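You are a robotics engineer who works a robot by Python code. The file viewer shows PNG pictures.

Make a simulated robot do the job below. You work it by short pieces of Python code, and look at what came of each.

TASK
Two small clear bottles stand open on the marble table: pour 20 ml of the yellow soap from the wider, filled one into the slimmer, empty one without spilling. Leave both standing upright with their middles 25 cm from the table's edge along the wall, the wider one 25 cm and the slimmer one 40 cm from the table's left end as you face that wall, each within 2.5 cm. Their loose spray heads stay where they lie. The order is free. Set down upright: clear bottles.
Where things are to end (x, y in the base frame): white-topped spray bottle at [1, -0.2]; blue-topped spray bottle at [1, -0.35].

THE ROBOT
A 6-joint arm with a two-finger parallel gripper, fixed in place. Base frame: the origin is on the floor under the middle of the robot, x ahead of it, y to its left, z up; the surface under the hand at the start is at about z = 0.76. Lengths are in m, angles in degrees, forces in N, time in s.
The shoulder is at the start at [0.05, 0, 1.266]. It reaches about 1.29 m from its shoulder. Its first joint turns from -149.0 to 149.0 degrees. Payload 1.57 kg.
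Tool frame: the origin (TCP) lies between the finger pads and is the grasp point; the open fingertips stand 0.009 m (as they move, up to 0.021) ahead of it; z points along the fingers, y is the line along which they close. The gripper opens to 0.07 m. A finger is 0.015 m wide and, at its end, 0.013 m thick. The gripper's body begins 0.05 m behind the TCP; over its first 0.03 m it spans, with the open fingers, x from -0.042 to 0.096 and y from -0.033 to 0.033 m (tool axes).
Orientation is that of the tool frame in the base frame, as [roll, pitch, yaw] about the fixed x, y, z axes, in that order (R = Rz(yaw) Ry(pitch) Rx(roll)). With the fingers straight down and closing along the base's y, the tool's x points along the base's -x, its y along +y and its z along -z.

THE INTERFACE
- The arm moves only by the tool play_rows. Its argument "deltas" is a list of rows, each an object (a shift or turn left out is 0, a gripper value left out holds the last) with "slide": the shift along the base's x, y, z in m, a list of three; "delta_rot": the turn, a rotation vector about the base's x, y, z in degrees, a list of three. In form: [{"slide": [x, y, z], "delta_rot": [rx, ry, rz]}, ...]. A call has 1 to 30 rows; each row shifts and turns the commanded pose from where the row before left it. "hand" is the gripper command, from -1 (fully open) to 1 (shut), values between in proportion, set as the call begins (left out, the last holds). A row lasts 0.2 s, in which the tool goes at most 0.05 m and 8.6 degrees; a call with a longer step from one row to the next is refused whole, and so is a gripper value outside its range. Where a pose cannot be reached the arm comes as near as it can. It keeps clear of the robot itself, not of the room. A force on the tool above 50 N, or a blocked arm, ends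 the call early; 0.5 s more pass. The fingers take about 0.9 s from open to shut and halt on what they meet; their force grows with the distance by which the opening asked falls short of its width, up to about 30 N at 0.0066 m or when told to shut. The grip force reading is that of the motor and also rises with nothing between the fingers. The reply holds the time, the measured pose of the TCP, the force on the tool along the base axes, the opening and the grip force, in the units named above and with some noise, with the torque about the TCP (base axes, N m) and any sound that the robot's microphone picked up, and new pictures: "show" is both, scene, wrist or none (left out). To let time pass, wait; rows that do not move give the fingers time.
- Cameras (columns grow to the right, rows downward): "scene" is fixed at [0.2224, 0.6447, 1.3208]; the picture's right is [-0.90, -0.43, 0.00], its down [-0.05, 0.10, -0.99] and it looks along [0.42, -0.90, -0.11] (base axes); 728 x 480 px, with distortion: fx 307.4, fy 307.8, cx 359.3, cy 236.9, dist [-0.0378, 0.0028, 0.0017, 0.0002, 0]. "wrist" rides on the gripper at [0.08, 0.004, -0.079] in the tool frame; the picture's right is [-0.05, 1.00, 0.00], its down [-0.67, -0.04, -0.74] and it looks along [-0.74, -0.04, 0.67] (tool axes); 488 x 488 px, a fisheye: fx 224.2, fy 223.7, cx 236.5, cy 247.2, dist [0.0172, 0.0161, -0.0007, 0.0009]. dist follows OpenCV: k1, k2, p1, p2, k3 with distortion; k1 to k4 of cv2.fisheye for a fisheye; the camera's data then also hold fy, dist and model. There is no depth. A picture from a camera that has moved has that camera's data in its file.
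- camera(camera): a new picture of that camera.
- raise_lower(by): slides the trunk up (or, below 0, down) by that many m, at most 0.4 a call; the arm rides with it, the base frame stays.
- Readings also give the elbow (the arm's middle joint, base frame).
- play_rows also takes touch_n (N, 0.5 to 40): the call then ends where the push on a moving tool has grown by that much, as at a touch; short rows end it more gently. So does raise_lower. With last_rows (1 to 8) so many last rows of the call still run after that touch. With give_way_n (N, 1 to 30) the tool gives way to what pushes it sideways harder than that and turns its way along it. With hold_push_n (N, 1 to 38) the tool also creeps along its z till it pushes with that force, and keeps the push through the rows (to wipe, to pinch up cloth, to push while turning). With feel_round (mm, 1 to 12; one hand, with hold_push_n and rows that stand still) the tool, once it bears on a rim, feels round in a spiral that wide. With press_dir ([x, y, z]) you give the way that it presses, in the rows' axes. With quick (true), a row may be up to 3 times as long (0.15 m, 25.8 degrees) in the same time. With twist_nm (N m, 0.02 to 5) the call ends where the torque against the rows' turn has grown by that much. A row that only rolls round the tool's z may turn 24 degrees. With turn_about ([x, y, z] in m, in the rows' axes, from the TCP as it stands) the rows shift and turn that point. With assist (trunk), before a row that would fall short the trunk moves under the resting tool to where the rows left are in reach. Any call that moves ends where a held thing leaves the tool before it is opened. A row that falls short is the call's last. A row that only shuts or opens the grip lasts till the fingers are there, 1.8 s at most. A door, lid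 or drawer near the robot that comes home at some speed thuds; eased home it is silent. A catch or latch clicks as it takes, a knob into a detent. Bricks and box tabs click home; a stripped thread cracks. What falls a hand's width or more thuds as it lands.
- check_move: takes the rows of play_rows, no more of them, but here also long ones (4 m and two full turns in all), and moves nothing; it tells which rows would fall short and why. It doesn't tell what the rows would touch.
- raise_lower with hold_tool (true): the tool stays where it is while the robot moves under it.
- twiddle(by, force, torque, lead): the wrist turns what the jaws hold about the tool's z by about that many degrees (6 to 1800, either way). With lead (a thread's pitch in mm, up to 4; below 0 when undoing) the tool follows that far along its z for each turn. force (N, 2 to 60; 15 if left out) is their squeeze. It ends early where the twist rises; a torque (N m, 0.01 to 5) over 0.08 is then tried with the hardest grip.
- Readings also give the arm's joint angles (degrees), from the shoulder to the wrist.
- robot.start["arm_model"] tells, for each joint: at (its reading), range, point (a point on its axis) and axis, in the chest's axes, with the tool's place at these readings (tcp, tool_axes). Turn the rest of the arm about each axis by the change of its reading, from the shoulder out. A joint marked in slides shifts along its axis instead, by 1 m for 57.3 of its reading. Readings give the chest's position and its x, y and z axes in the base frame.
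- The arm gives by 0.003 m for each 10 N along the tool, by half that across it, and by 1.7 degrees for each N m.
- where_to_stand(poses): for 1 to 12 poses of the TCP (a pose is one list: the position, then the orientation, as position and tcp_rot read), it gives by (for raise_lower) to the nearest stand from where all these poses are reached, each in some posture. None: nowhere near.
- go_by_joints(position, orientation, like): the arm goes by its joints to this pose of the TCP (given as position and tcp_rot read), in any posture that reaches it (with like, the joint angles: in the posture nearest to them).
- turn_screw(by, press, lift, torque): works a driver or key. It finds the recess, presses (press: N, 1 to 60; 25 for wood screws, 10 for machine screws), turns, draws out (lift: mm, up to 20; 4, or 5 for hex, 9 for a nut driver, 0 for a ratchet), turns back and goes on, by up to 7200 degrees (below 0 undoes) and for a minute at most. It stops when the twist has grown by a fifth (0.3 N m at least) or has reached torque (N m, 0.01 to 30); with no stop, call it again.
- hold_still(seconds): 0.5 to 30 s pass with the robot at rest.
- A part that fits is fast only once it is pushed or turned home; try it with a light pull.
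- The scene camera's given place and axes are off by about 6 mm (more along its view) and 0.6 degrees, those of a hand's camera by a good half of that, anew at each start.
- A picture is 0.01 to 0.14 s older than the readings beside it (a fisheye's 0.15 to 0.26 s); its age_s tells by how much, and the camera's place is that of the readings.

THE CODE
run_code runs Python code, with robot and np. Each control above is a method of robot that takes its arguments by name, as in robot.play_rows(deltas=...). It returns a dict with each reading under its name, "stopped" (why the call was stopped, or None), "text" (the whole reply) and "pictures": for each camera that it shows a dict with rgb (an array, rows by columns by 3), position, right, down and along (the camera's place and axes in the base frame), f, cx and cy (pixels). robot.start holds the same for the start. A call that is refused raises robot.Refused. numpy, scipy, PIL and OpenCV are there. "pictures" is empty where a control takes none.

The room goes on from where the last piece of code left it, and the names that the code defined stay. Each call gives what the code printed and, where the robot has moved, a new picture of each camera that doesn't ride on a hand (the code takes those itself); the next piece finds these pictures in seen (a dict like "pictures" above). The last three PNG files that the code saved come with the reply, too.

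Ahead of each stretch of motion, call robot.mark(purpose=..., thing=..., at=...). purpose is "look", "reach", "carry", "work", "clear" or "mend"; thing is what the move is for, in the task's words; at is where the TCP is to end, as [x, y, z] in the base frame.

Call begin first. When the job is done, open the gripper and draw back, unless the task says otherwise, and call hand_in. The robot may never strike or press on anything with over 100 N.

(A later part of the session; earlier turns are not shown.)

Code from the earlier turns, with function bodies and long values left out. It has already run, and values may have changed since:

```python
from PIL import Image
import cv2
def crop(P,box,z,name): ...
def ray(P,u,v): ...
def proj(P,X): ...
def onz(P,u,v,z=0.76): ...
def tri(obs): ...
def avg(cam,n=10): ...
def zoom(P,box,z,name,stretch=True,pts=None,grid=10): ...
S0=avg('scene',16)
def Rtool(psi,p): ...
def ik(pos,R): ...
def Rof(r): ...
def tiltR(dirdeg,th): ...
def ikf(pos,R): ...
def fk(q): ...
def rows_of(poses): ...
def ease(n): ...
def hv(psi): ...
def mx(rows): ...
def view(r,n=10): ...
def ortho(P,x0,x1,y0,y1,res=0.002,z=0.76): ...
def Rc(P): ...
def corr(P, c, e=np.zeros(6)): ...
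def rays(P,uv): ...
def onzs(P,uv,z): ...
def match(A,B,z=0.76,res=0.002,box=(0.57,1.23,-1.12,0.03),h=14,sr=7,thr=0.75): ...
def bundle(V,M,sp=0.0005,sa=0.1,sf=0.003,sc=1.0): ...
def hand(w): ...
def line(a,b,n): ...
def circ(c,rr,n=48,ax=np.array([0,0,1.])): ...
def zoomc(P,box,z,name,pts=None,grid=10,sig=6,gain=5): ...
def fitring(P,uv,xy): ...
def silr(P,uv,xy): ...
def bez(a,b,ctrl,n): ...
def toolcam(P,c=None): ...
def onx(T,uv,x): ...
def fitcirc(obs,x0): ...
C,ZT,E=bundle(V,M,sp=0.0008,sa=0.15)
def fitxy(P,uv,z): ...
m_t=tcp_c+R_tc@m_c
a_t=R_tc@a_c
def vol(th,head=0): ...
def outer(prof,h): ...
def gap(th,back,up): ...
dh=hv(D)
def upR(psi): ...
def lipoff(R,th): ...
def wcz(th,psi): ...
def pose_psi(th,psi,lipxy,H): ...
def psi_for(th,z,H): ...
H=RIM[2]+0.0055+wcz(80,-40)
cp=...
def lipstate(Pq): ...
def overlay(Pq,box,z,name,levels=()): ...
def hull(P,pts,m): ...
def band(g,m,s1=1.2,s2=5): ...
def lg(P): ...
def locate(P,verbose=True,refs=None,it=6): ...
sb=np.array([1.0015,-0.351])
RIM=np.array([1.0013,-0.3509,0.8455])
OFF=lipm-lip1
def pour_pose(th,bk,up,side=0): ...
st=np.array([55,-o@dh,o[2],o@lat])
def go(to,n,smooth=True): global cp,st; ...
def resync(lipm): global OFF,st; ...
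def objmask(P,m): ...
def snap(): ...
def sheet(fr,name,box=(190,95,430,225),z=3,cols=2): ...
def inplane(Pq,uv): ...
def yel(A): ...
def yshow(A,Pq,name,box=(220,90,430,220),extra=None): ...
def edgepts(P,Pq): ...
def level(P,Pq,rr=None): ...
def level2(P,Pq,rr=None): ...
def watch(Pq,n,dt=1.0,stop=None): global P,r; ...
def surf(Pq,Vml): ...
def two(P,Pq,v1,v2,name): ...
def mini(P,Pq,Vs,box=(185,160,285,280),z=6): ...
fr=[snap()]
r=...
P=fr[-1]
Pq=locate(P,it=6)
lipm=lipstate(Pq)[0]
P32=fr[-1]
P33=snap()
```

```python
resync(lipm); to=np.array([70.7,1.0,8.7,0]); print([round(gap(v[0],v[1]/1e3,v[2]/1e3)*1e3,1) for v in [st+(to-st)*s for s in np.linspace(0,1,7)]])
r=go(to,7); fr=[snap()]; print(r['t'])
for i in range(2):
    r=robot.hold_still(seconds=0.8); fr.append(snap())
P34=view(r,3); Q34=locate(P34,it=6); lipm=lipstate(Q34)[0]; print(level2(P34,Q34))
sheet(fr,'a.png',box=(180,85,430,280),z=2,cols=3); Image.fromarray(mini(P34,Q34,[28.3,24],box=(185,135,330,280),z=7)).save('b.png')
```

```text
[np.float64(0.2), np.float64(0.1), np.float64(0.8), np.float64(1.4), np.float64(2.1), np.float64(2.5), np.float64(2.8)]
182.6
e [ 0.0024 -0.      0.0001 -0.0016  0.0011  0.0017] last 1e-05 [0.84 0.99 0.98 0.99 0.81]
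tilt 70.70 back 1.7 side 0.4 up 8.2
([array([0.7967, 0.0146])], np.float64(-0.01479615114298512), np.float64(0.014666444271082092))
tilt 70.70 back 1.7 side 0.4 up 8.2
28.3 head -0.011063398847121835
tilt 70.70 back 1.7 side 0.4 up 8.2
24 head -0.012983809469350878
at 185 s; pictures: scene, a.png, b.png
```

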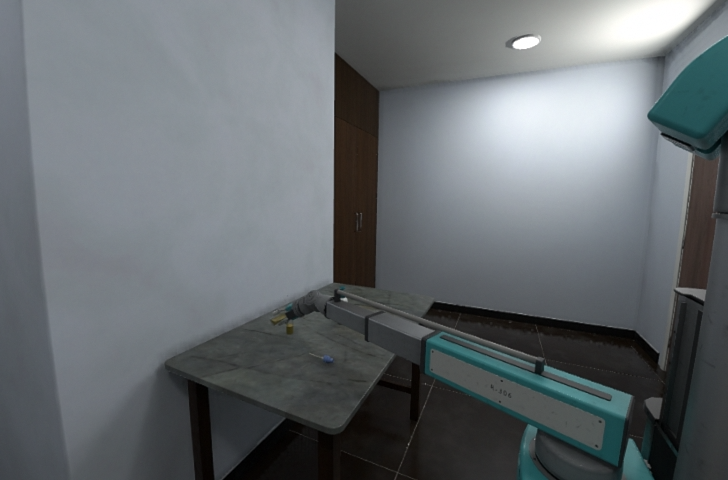

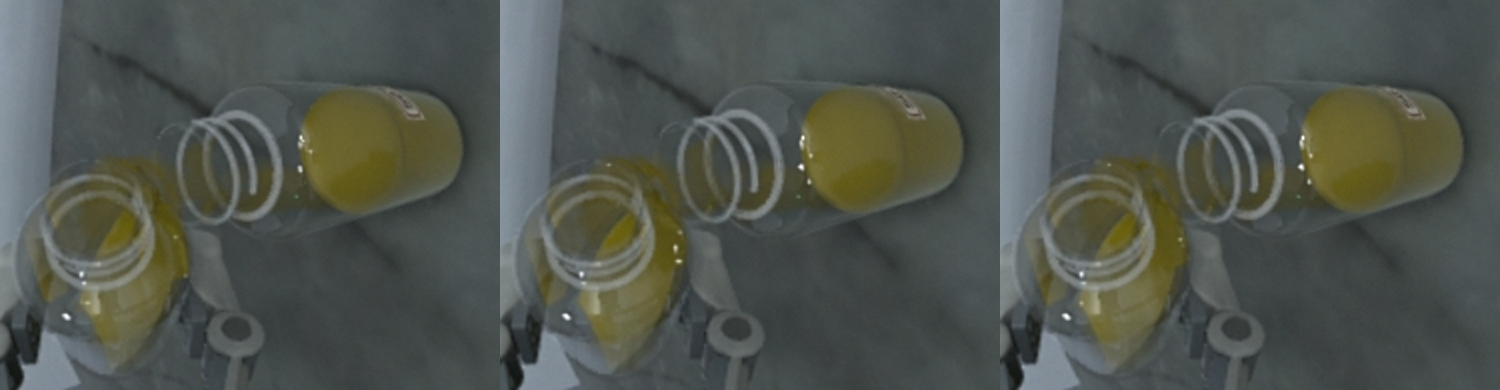

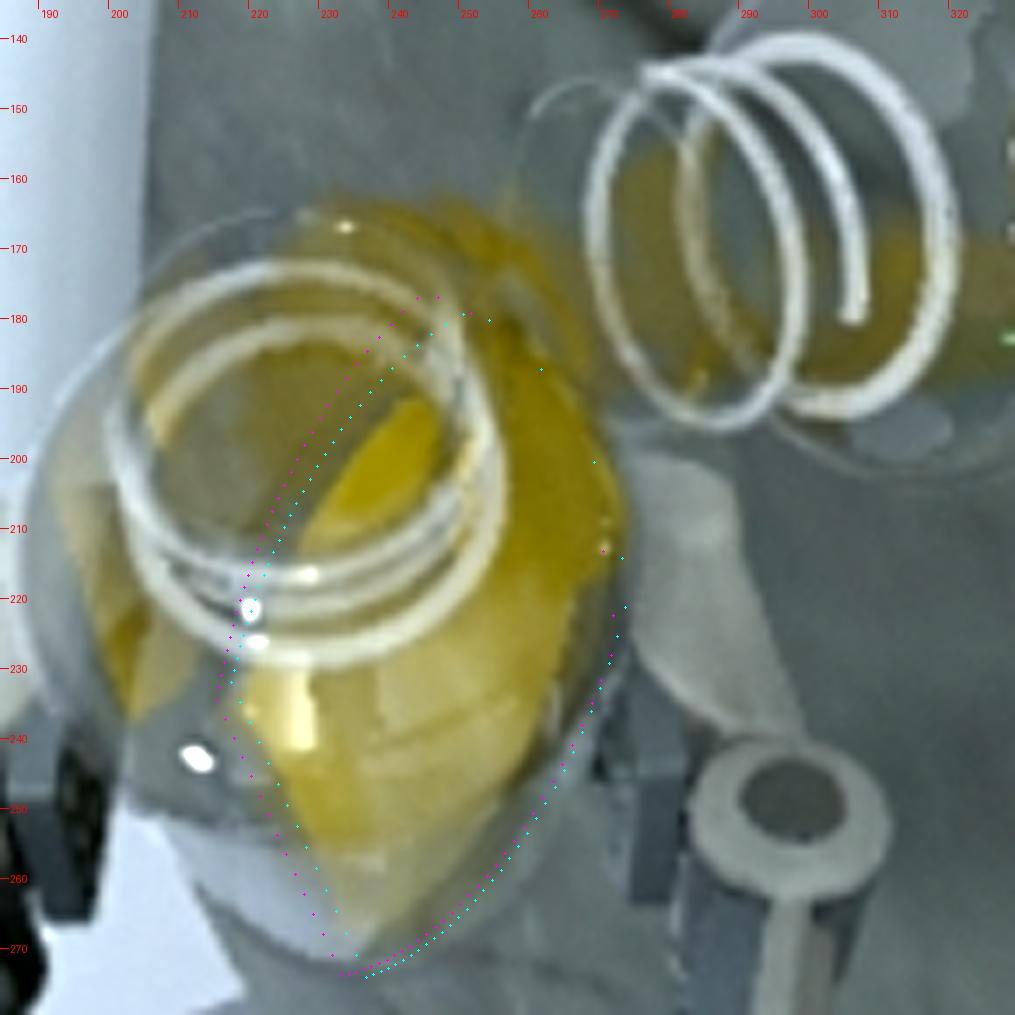

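```python
resync(lipm)
lipA=cp[0]+lipoff(cp[1],st[0]); psA=psi_for(st[0],lipA[2],H)
Rb=upR(-38); base_t=m_t-0.0855*a_t; pB=np.array([1,-0.2,0])-Rb@(m_t-0.043*a_t); lipB=pB+lipoff(Rb,0)
path=[pose_psi(st[0]*(1-s),psA+(-38-psA)*s,lipA+(lipB-lipA)*s,H) for s in ease(20)]; path[0]=cp
rows=rows_of(path); print(mx(rows),path[-1][0])
g=[]
for s,p in zip(ease(20),path):
    o=p[0]+lipoff(p[1],st[0]*(1-s))+OFF-RIM; g.append(round(gap(st[0]*(1-s),-o@dh,o[2])*1e3,1))
print(np.array(g))
ck=robot.check_move(deltas=rows)['text']; print(ck)
if ck.startswith('every') and min(g)>2:
    robot.mark(purpose='carry',thing='wider filled bottle',at=[*path[-1][0][:2],0.797])
    r=robot.play_rows(deltas=rows); cp=path[-1]; print(r['text'])
    P35=view(r,10); S35=avg('scene',10)
    zoom(P35,(0,0,488,488),2,'a.png',grid=50); zoom(P35,(160,150,310,300),7,'b.png'); zoom(S35,(255,295,310,350),16,'c.png',grid=5)
```

```text
(np.float64(0.007999934745062345), np.float64(5.284826558018622)) [ 0.9979 -0.1984  0.8466]
[  3.2   3.4   3.9   5.1   8.5  14.1  21.6  30.1  39.4  49.3  57.9  66.7
  75.1  83.5  91.5  98.1 102.9 106.2 108.7 110.4 111. ]
every row is in reach
t: 189.0
position: [0.9961, -0.2005, 0.8465]
tcp_rot: [-179.3, -61.9, -38.7]
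wrist_force: [0.4, -0.7, -0.4]
moment: [0.04, -0.02, -0.04]
gripper_width: 0.0359
finger_force: 28.3
joint angles: [6.9, 0.0, 9.9, 9.8, -43.9, -40.7, -127.8]
elbow: [0.7693, -0.0861, 0.935]
joints allow a turn about the tool's z of: [300.0, -40.0]
trunk travel left (down, up): [-0.43, 0.54]
chest position: [0.0008, 0.0005, 0.9362]
chest axes: [[1.0, 0.0, -0.0002], [0.0, 1.0, 0.0], [0.0002, 0.0, 1.0]]
at 189 s; pictures: scene, a.png, b.png, c.png
```

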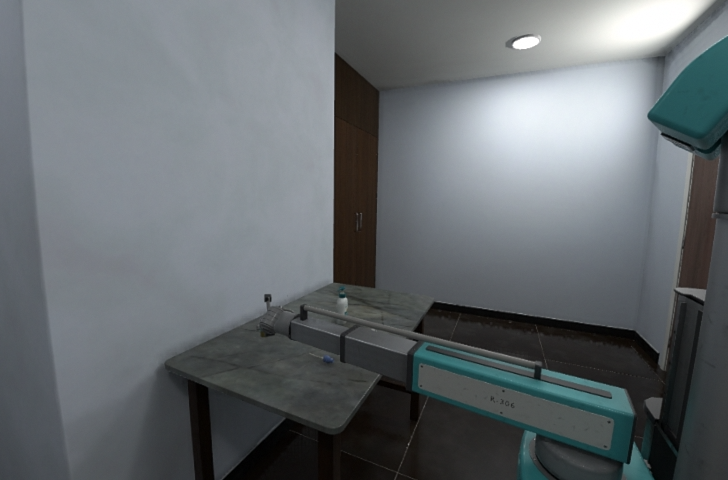

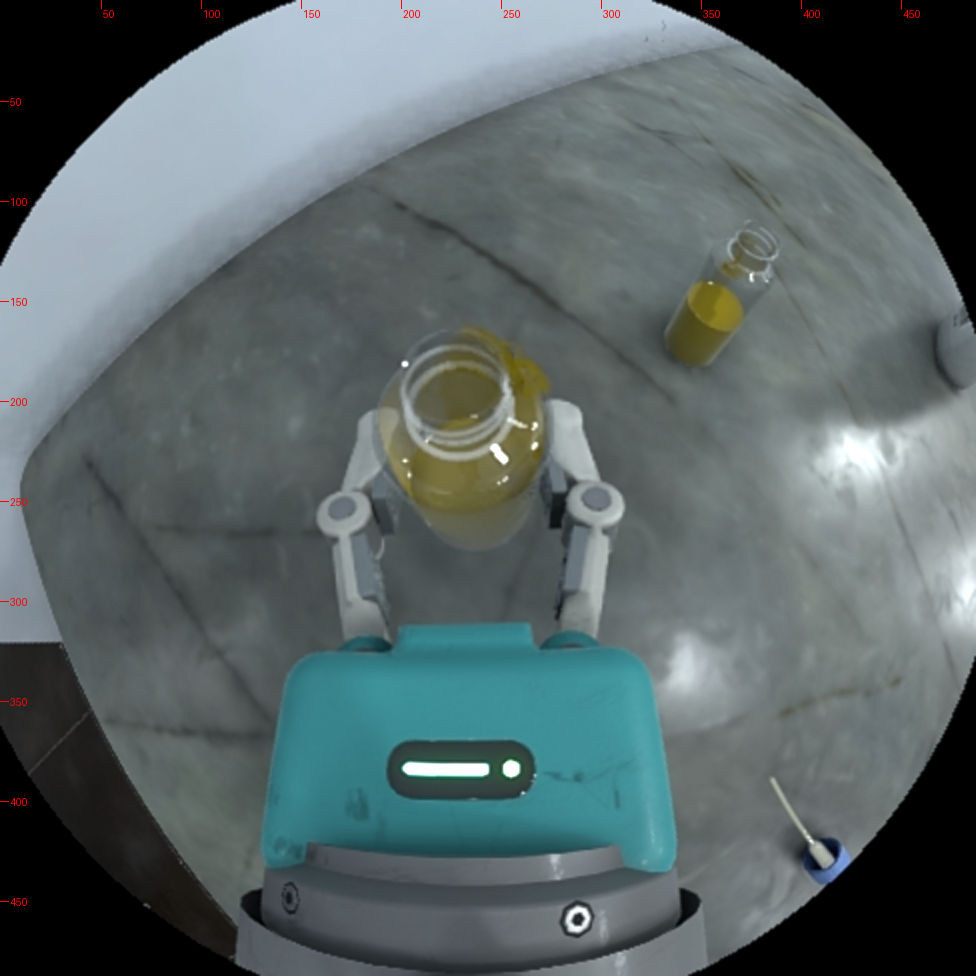

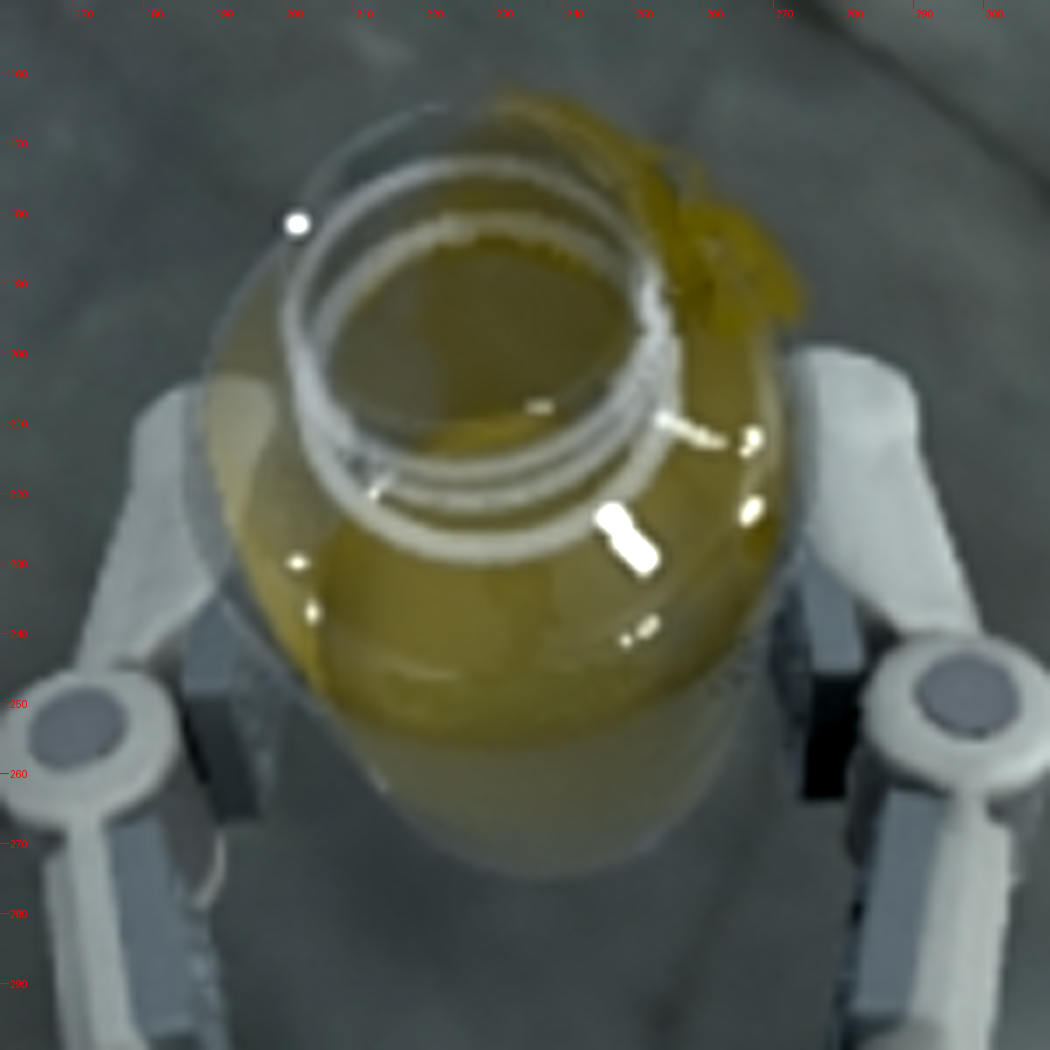

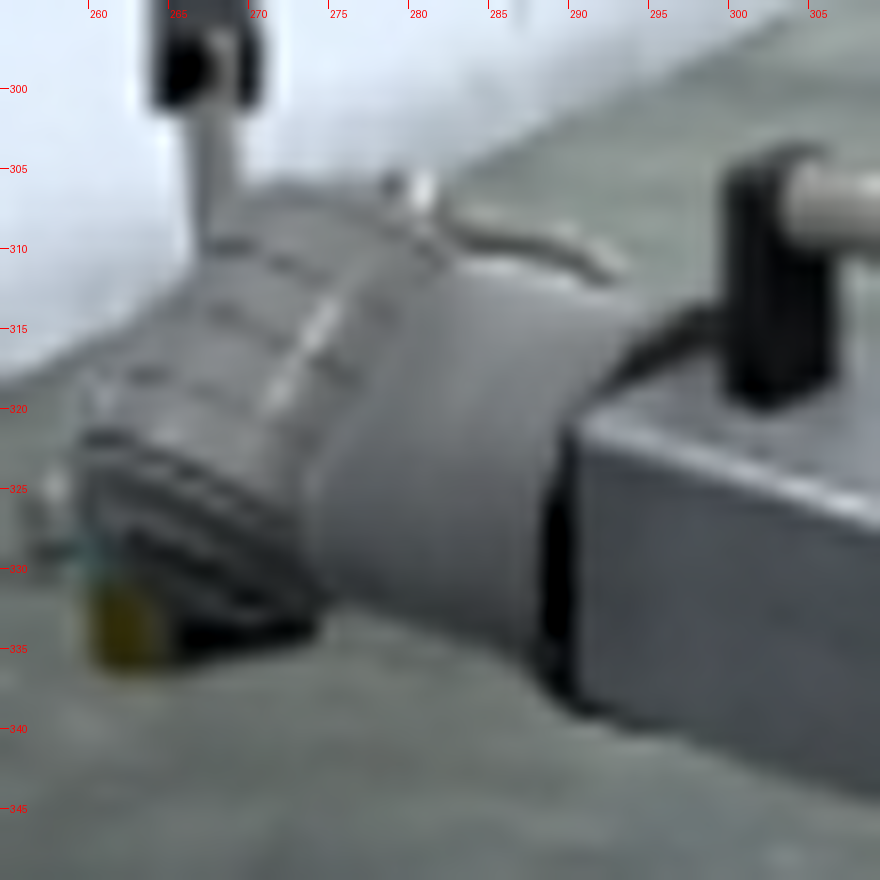

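```python
P36=view(r,16); Q36=locate(P36,it=6); lip,m,a=lipstate(Q36); print(m,a,m-0.085*a)
zoom(P36,(320,105,400,195),11,'a.png',pts=proj(Q36,np.vstack([circ([*sb,z],0.0147,30) for z in (0.761,0.7967)]+[circ(RIM,.0085,20)])))
zoom(P36,(180,155,290,285),8,'b.png',pts=proj(Q36,np.vstack([circ(m-(0.085-h)*a,0.0179,50) for h in (0.0275,)])))
```

```text
e [ 0.0018 -0.0009  0.0004  0.0007  0.0009 -0.0008] last 0.0 [0.6  0.82 0.78 0.9  0.82]
tilt 0.33 back 137.9 side -45.4 up 49.2
[ 0.9999 -0.2018  0.8948] [-0.005  -0.0031  1.    ] [ 1.0003 -0.2016  0.8098]
at 189 s; pictures: a.png, b.png
```

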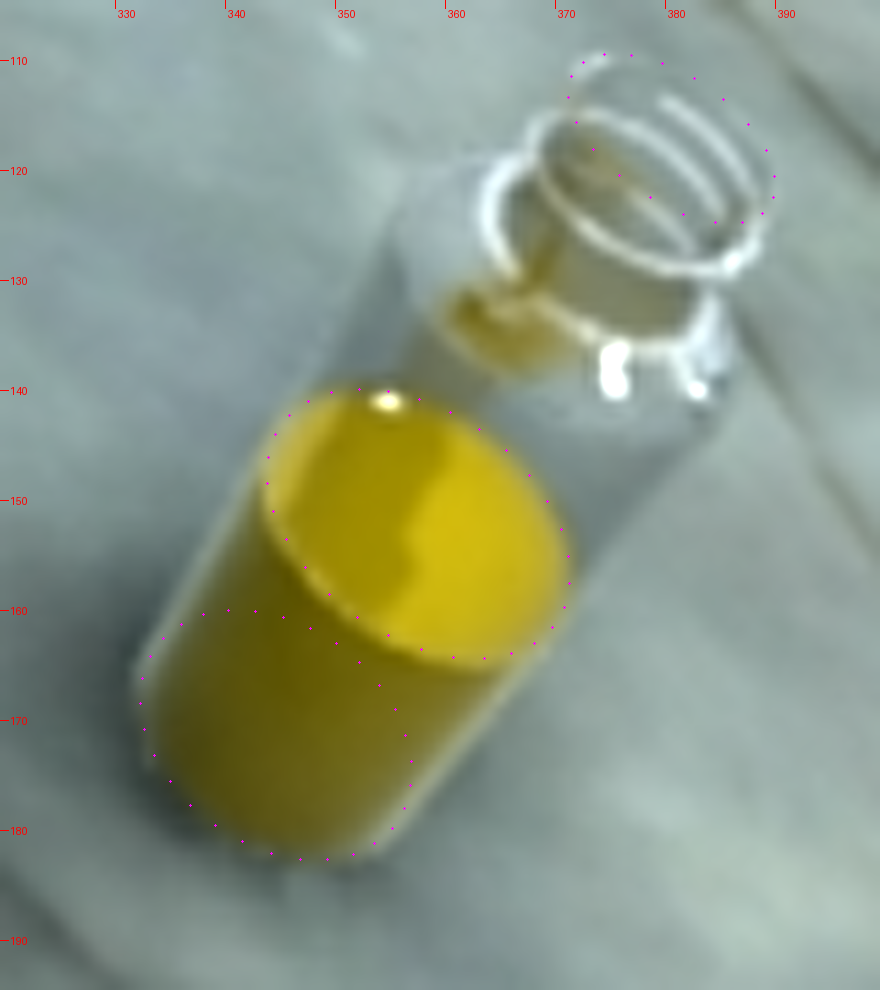

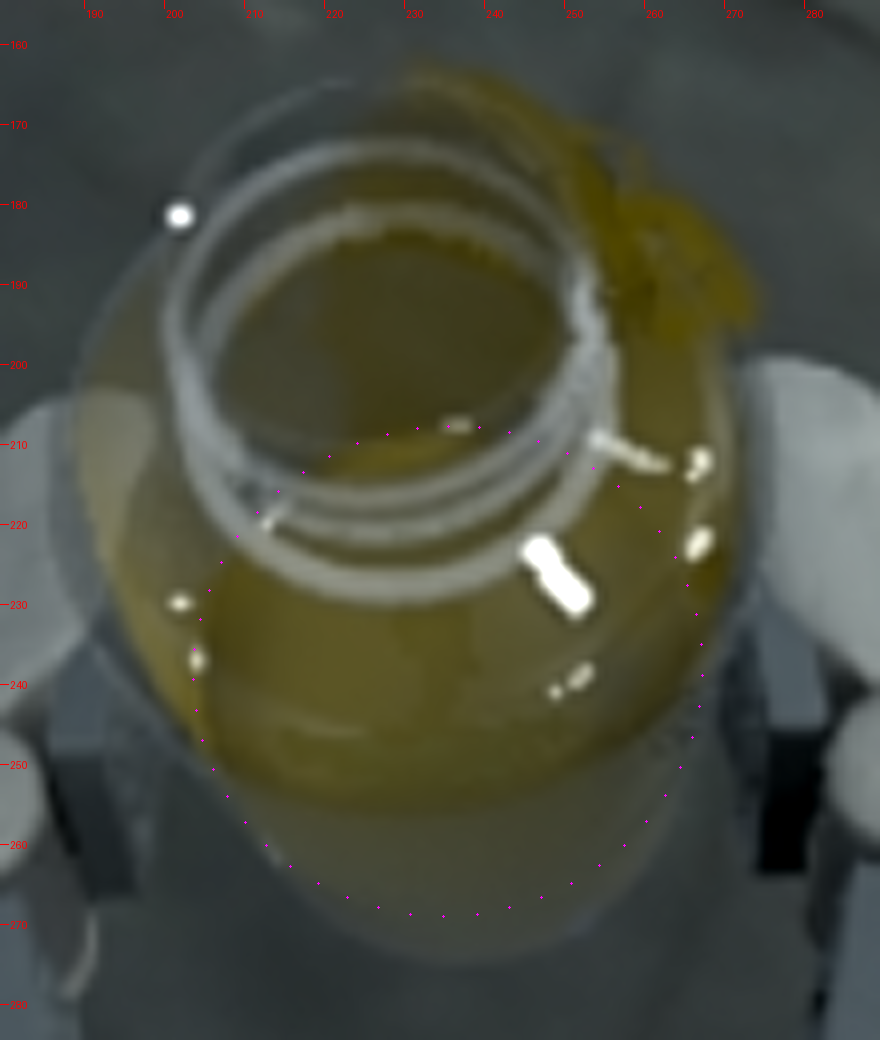

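```python
r=robot.raise_lower(by=-0.0503); print(r['text'])
P37=view(r,8); Q37=locate(P37,it=6); lip,m,a=lipstate(Q37); print(m,m-0.085*a)
zoom(P37,(0,0,488,488),2,'a.png',grid=50)
```

```text
t: 190.2
position: [0.9975, -0.2005, 0.7966]
tcp_rot: [-179.7, -62.1, -38.3]
wrist_force: [0.8, -0.3, 1.0]
moment: [-0.03, -0.02, 0.02]
gripper_width: 0.0359
finger_force: 28.4
joint angles: [6.9, 0.0, 9.9, 9.8, -44.3, -40.8, -127.7]
elbow: [0.7687, -0.0875, 0.8823]
trunk travel left (down, up): [-0.38, 0.59]
chest position: [0.0003, -0.0004, 0.8858]
chest axes: [[1.0, 0.0, 0.0], [0.0, 1.0, 0.0], [0.0, 0.0, 1.0]]
e [ 0.0009  0.0003 -0.0001 -0.0008 -0.0011  0.001 ] last 0.0 [0.5  0.94 0.93 0.96 0.88]
tilt 0.36 back 145.8 side -47.5 up -0.5
[ 1.0002 -0.2014  0.8451] [ 1.0007 -0.2016  0.7601]
at 190 s; pictures: scene, a.png
```

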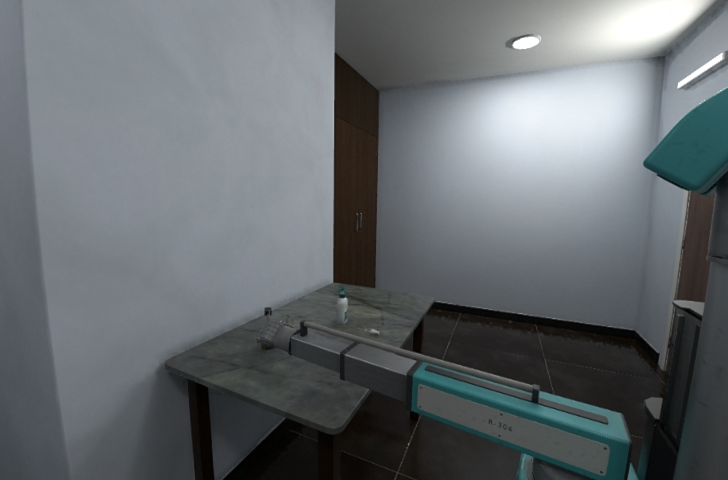

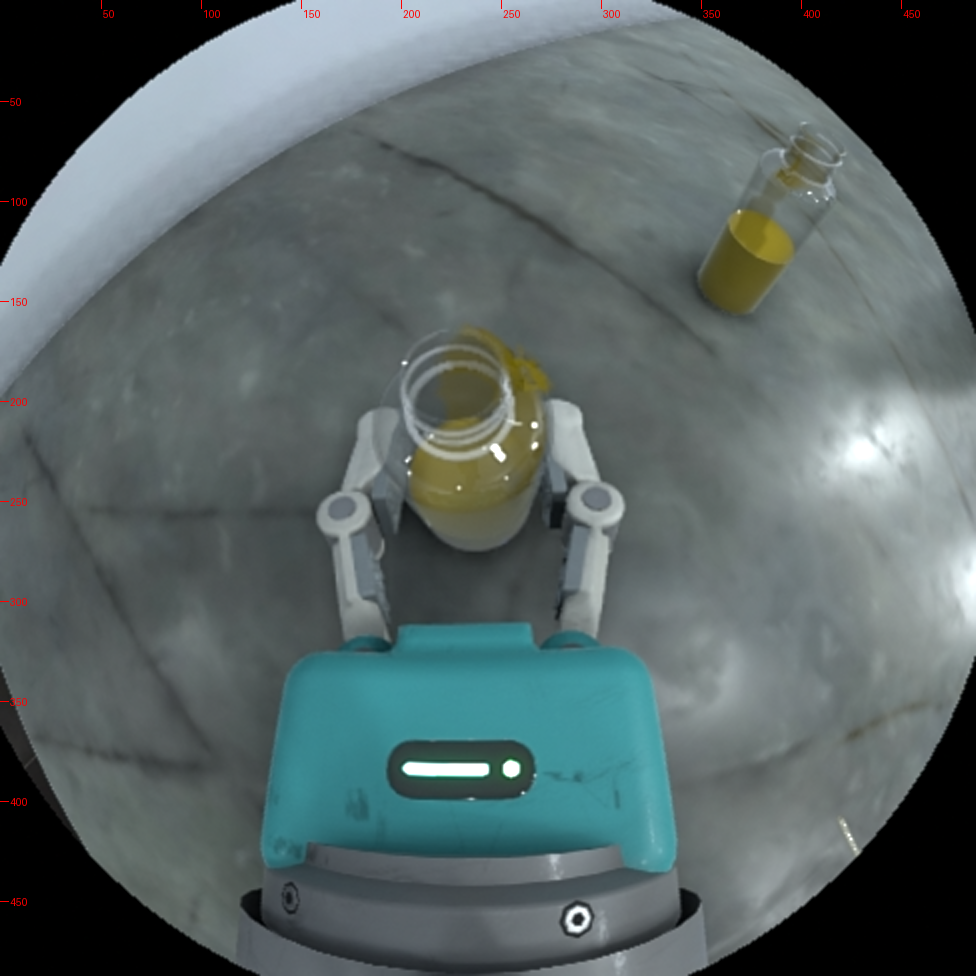

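```python
a=(cp[0]-[0,0,0.0503],cp[1]); b=(a[0]-0.07*hv(-38),a[1])
robot.mark(purpose='clear',thing='wider bottle',at=(b[0]+[0,0,0.16]).tolist())
r=robot.play_rows(deltas=[{}],hand=-1)
r=robot.play_rows(deltas=rows_of(line(a,b,6))); P38=view(r,8)
r=robot.raise_lower(by=0.16); print(r['text']); P39=view(r,8); S39=avg('scene',12)
Q38=locate(P38); Q39=locate(P39); wf=np.array([1.0005,-0.2015])
zoom(P38,(170,35,380,195),6,'a.png',pts=proj(Q38,np.vstack([circ([*wf,z],0.0179,36) for z in (0.761,0.786)]+[circ([*wf,0.8451],.0086,20),circ([*sb,0.7963],.0147,20)])))
zoom(P39,(0,0,488,488),2,'b.png',grid=50)
Image.fromarray(np.vstack([cv2.resize((S['rgbf'][275:400,230:410]*1.4).clip(0,255).astype(np.uint8),None,fx=5,fy=5,interpolation=cv2.INTER_CUBIC) for S in (S0,S39)])).save('c.png')
```

```text
t: 195.5
position: [0.9435, -0.1569, 0.9566]
tcp_rot: [-179.6, -61.9, -38.3]
wrist_force: [0.5, -0.2, 0.4]
moment: [0.01, 0.02, 0.01]
gripper_width: 0.0696
finger_force: 0.0
joint angles: [4.2, 0.0, 8.2, 8.1, -46.1, -42.8, -125.0]
elbow: [0.7146, -0.0462, 1.0419]
trunk travel left (down, up): [-0.54, 0.43]
chest position: [-0.0012, 0.0012, 1.0452]
chest axes: [[1.0, 0.0, -0.0001], [0.0, 1.0, 0.0], [0.0001, 0.0, 1.0]]
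e [ 0.0005  0.0011  0.0002  0.0002 -0.0003 -0.0008] last 0.0 [0.29 0.5  0.45 0.56 0.45]
e [ 0.0002  0.0007 -0.0004  0.0006  0.0009  0.0007] last 0.0 [0.38 0.54 0.76 0.47 0.37]
at 195 s; pictures: scene, a.png, b.png, c.png
```

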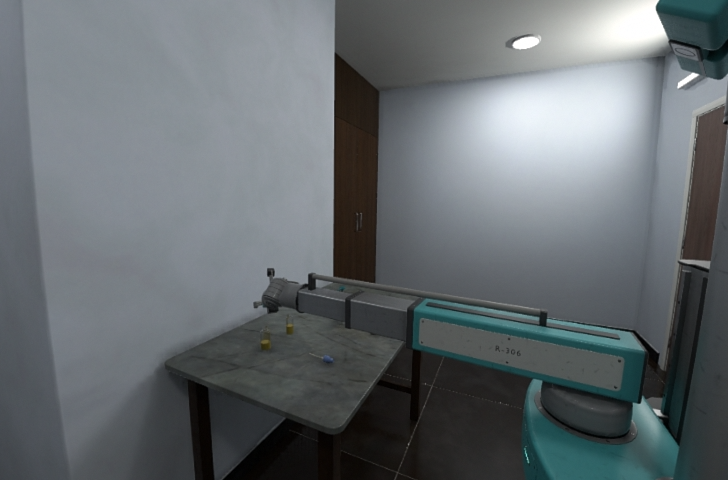

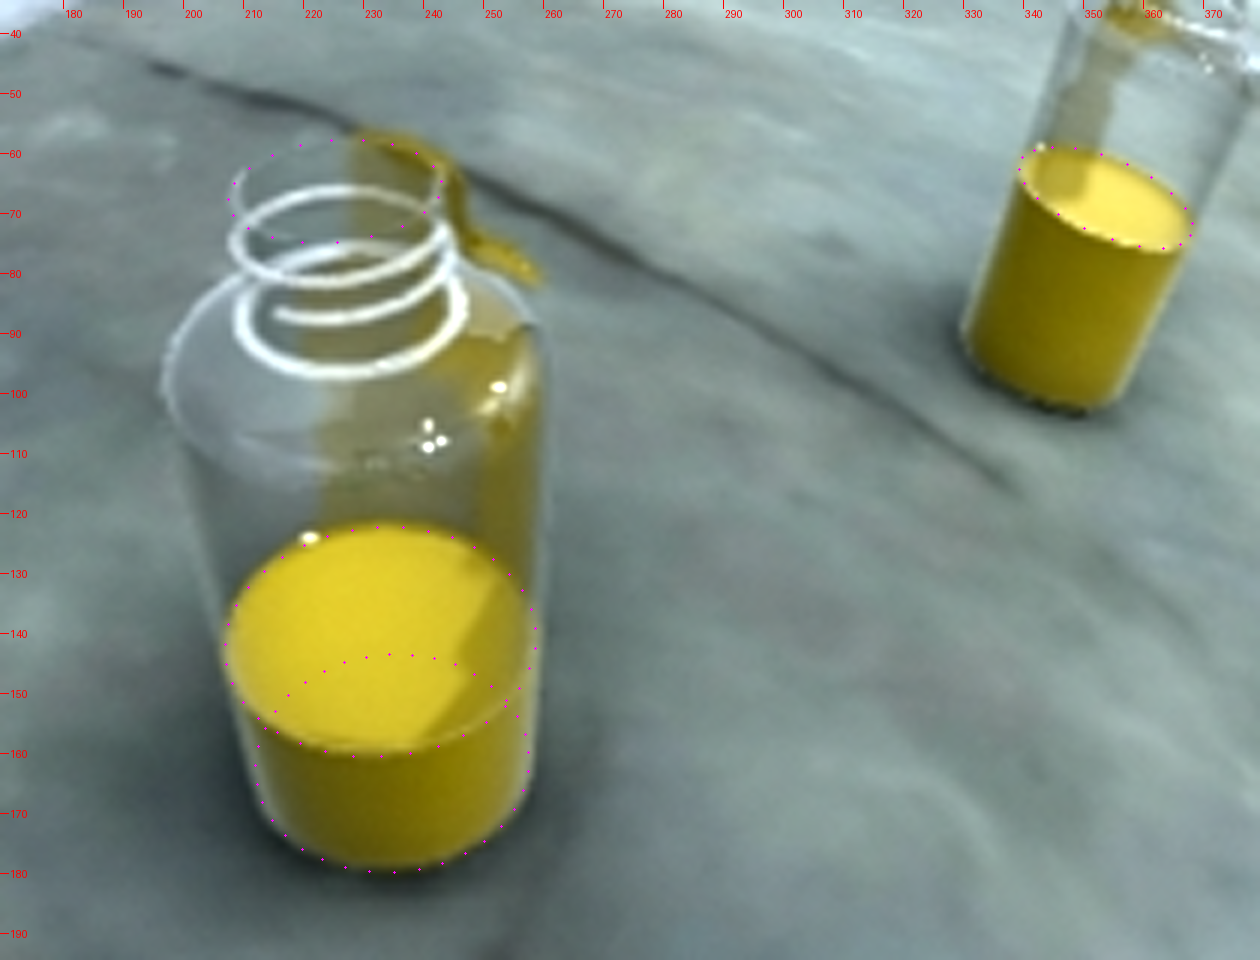

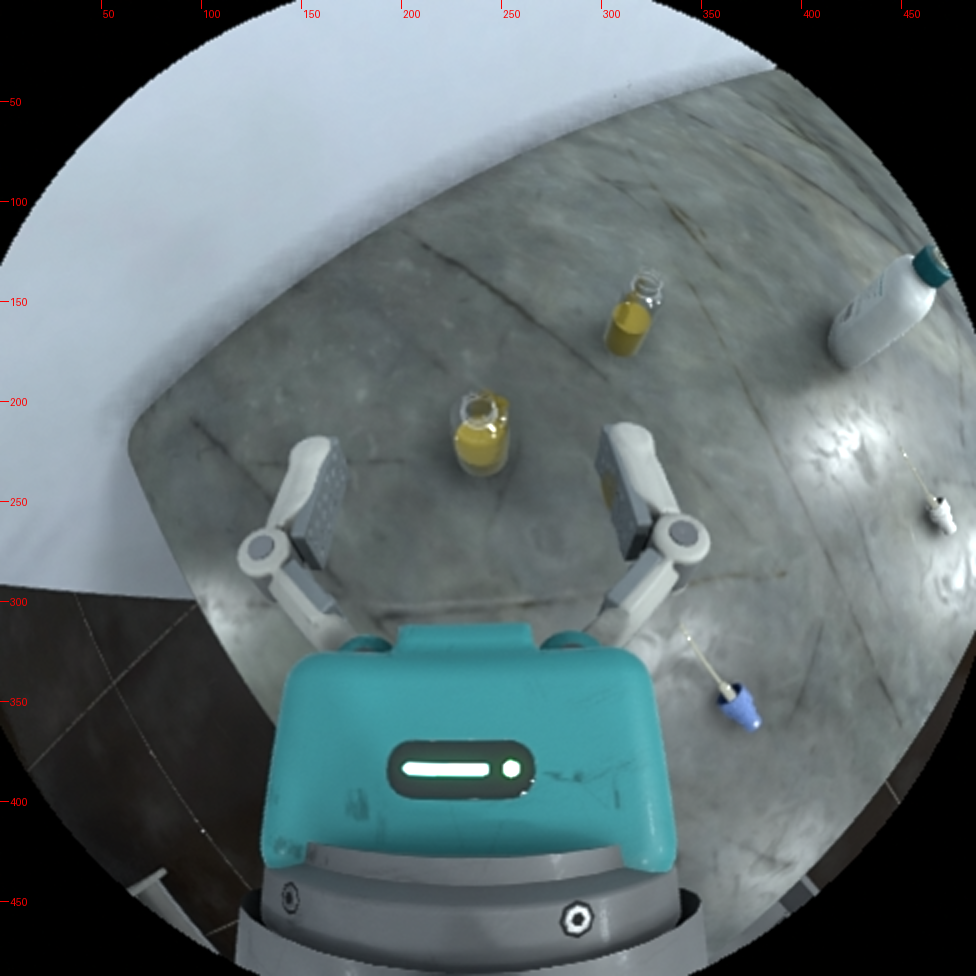

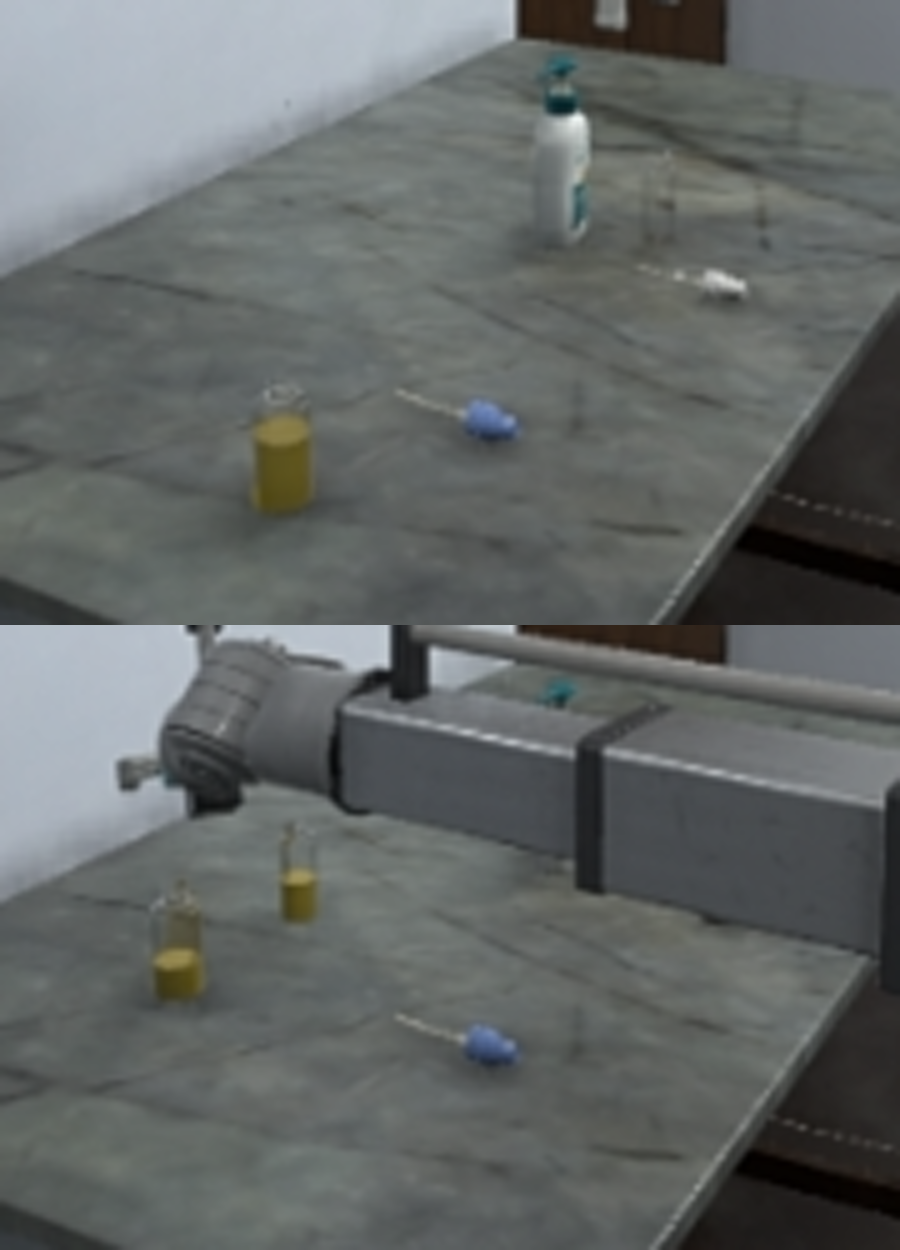

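```python
print('wall',onzs(Q39,[(100,183),(200,111),(300,60)],ZT)[:,0],'left',onzs(Q39,[(72,252),(98,302),(125,345)],ZT)[:,1])
print('white tip',proj(Q39,[[0.7576,-0.5051,0.7712]]),'pump',proj(Q39,[[0.86,-0.558,0.76]]))
zoom(P39,(200,120,488,280),4,'a.png',stretch=False,grid=20,pts=proj(Q39,[[0.7576,-0.5051,0.7712],[1,-0.2,0.845],[1,-0.35,0.845]]))
```

```text
wall [1.241  1.2394 1.2486] left [0.0517 0.0493 0.0481]
white tip [[448.9358 223.6061]] pump [[421.884 171.928]]
at 195 s; pictures: a.png
```

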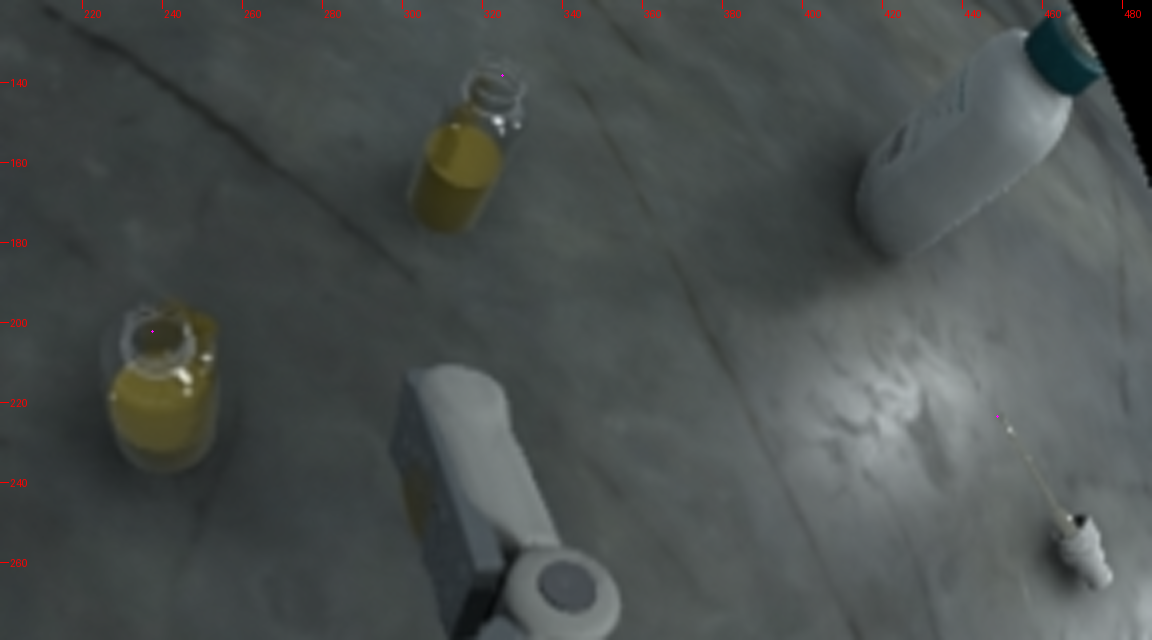

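Request:
hand_in()

```text
Handed in.
```

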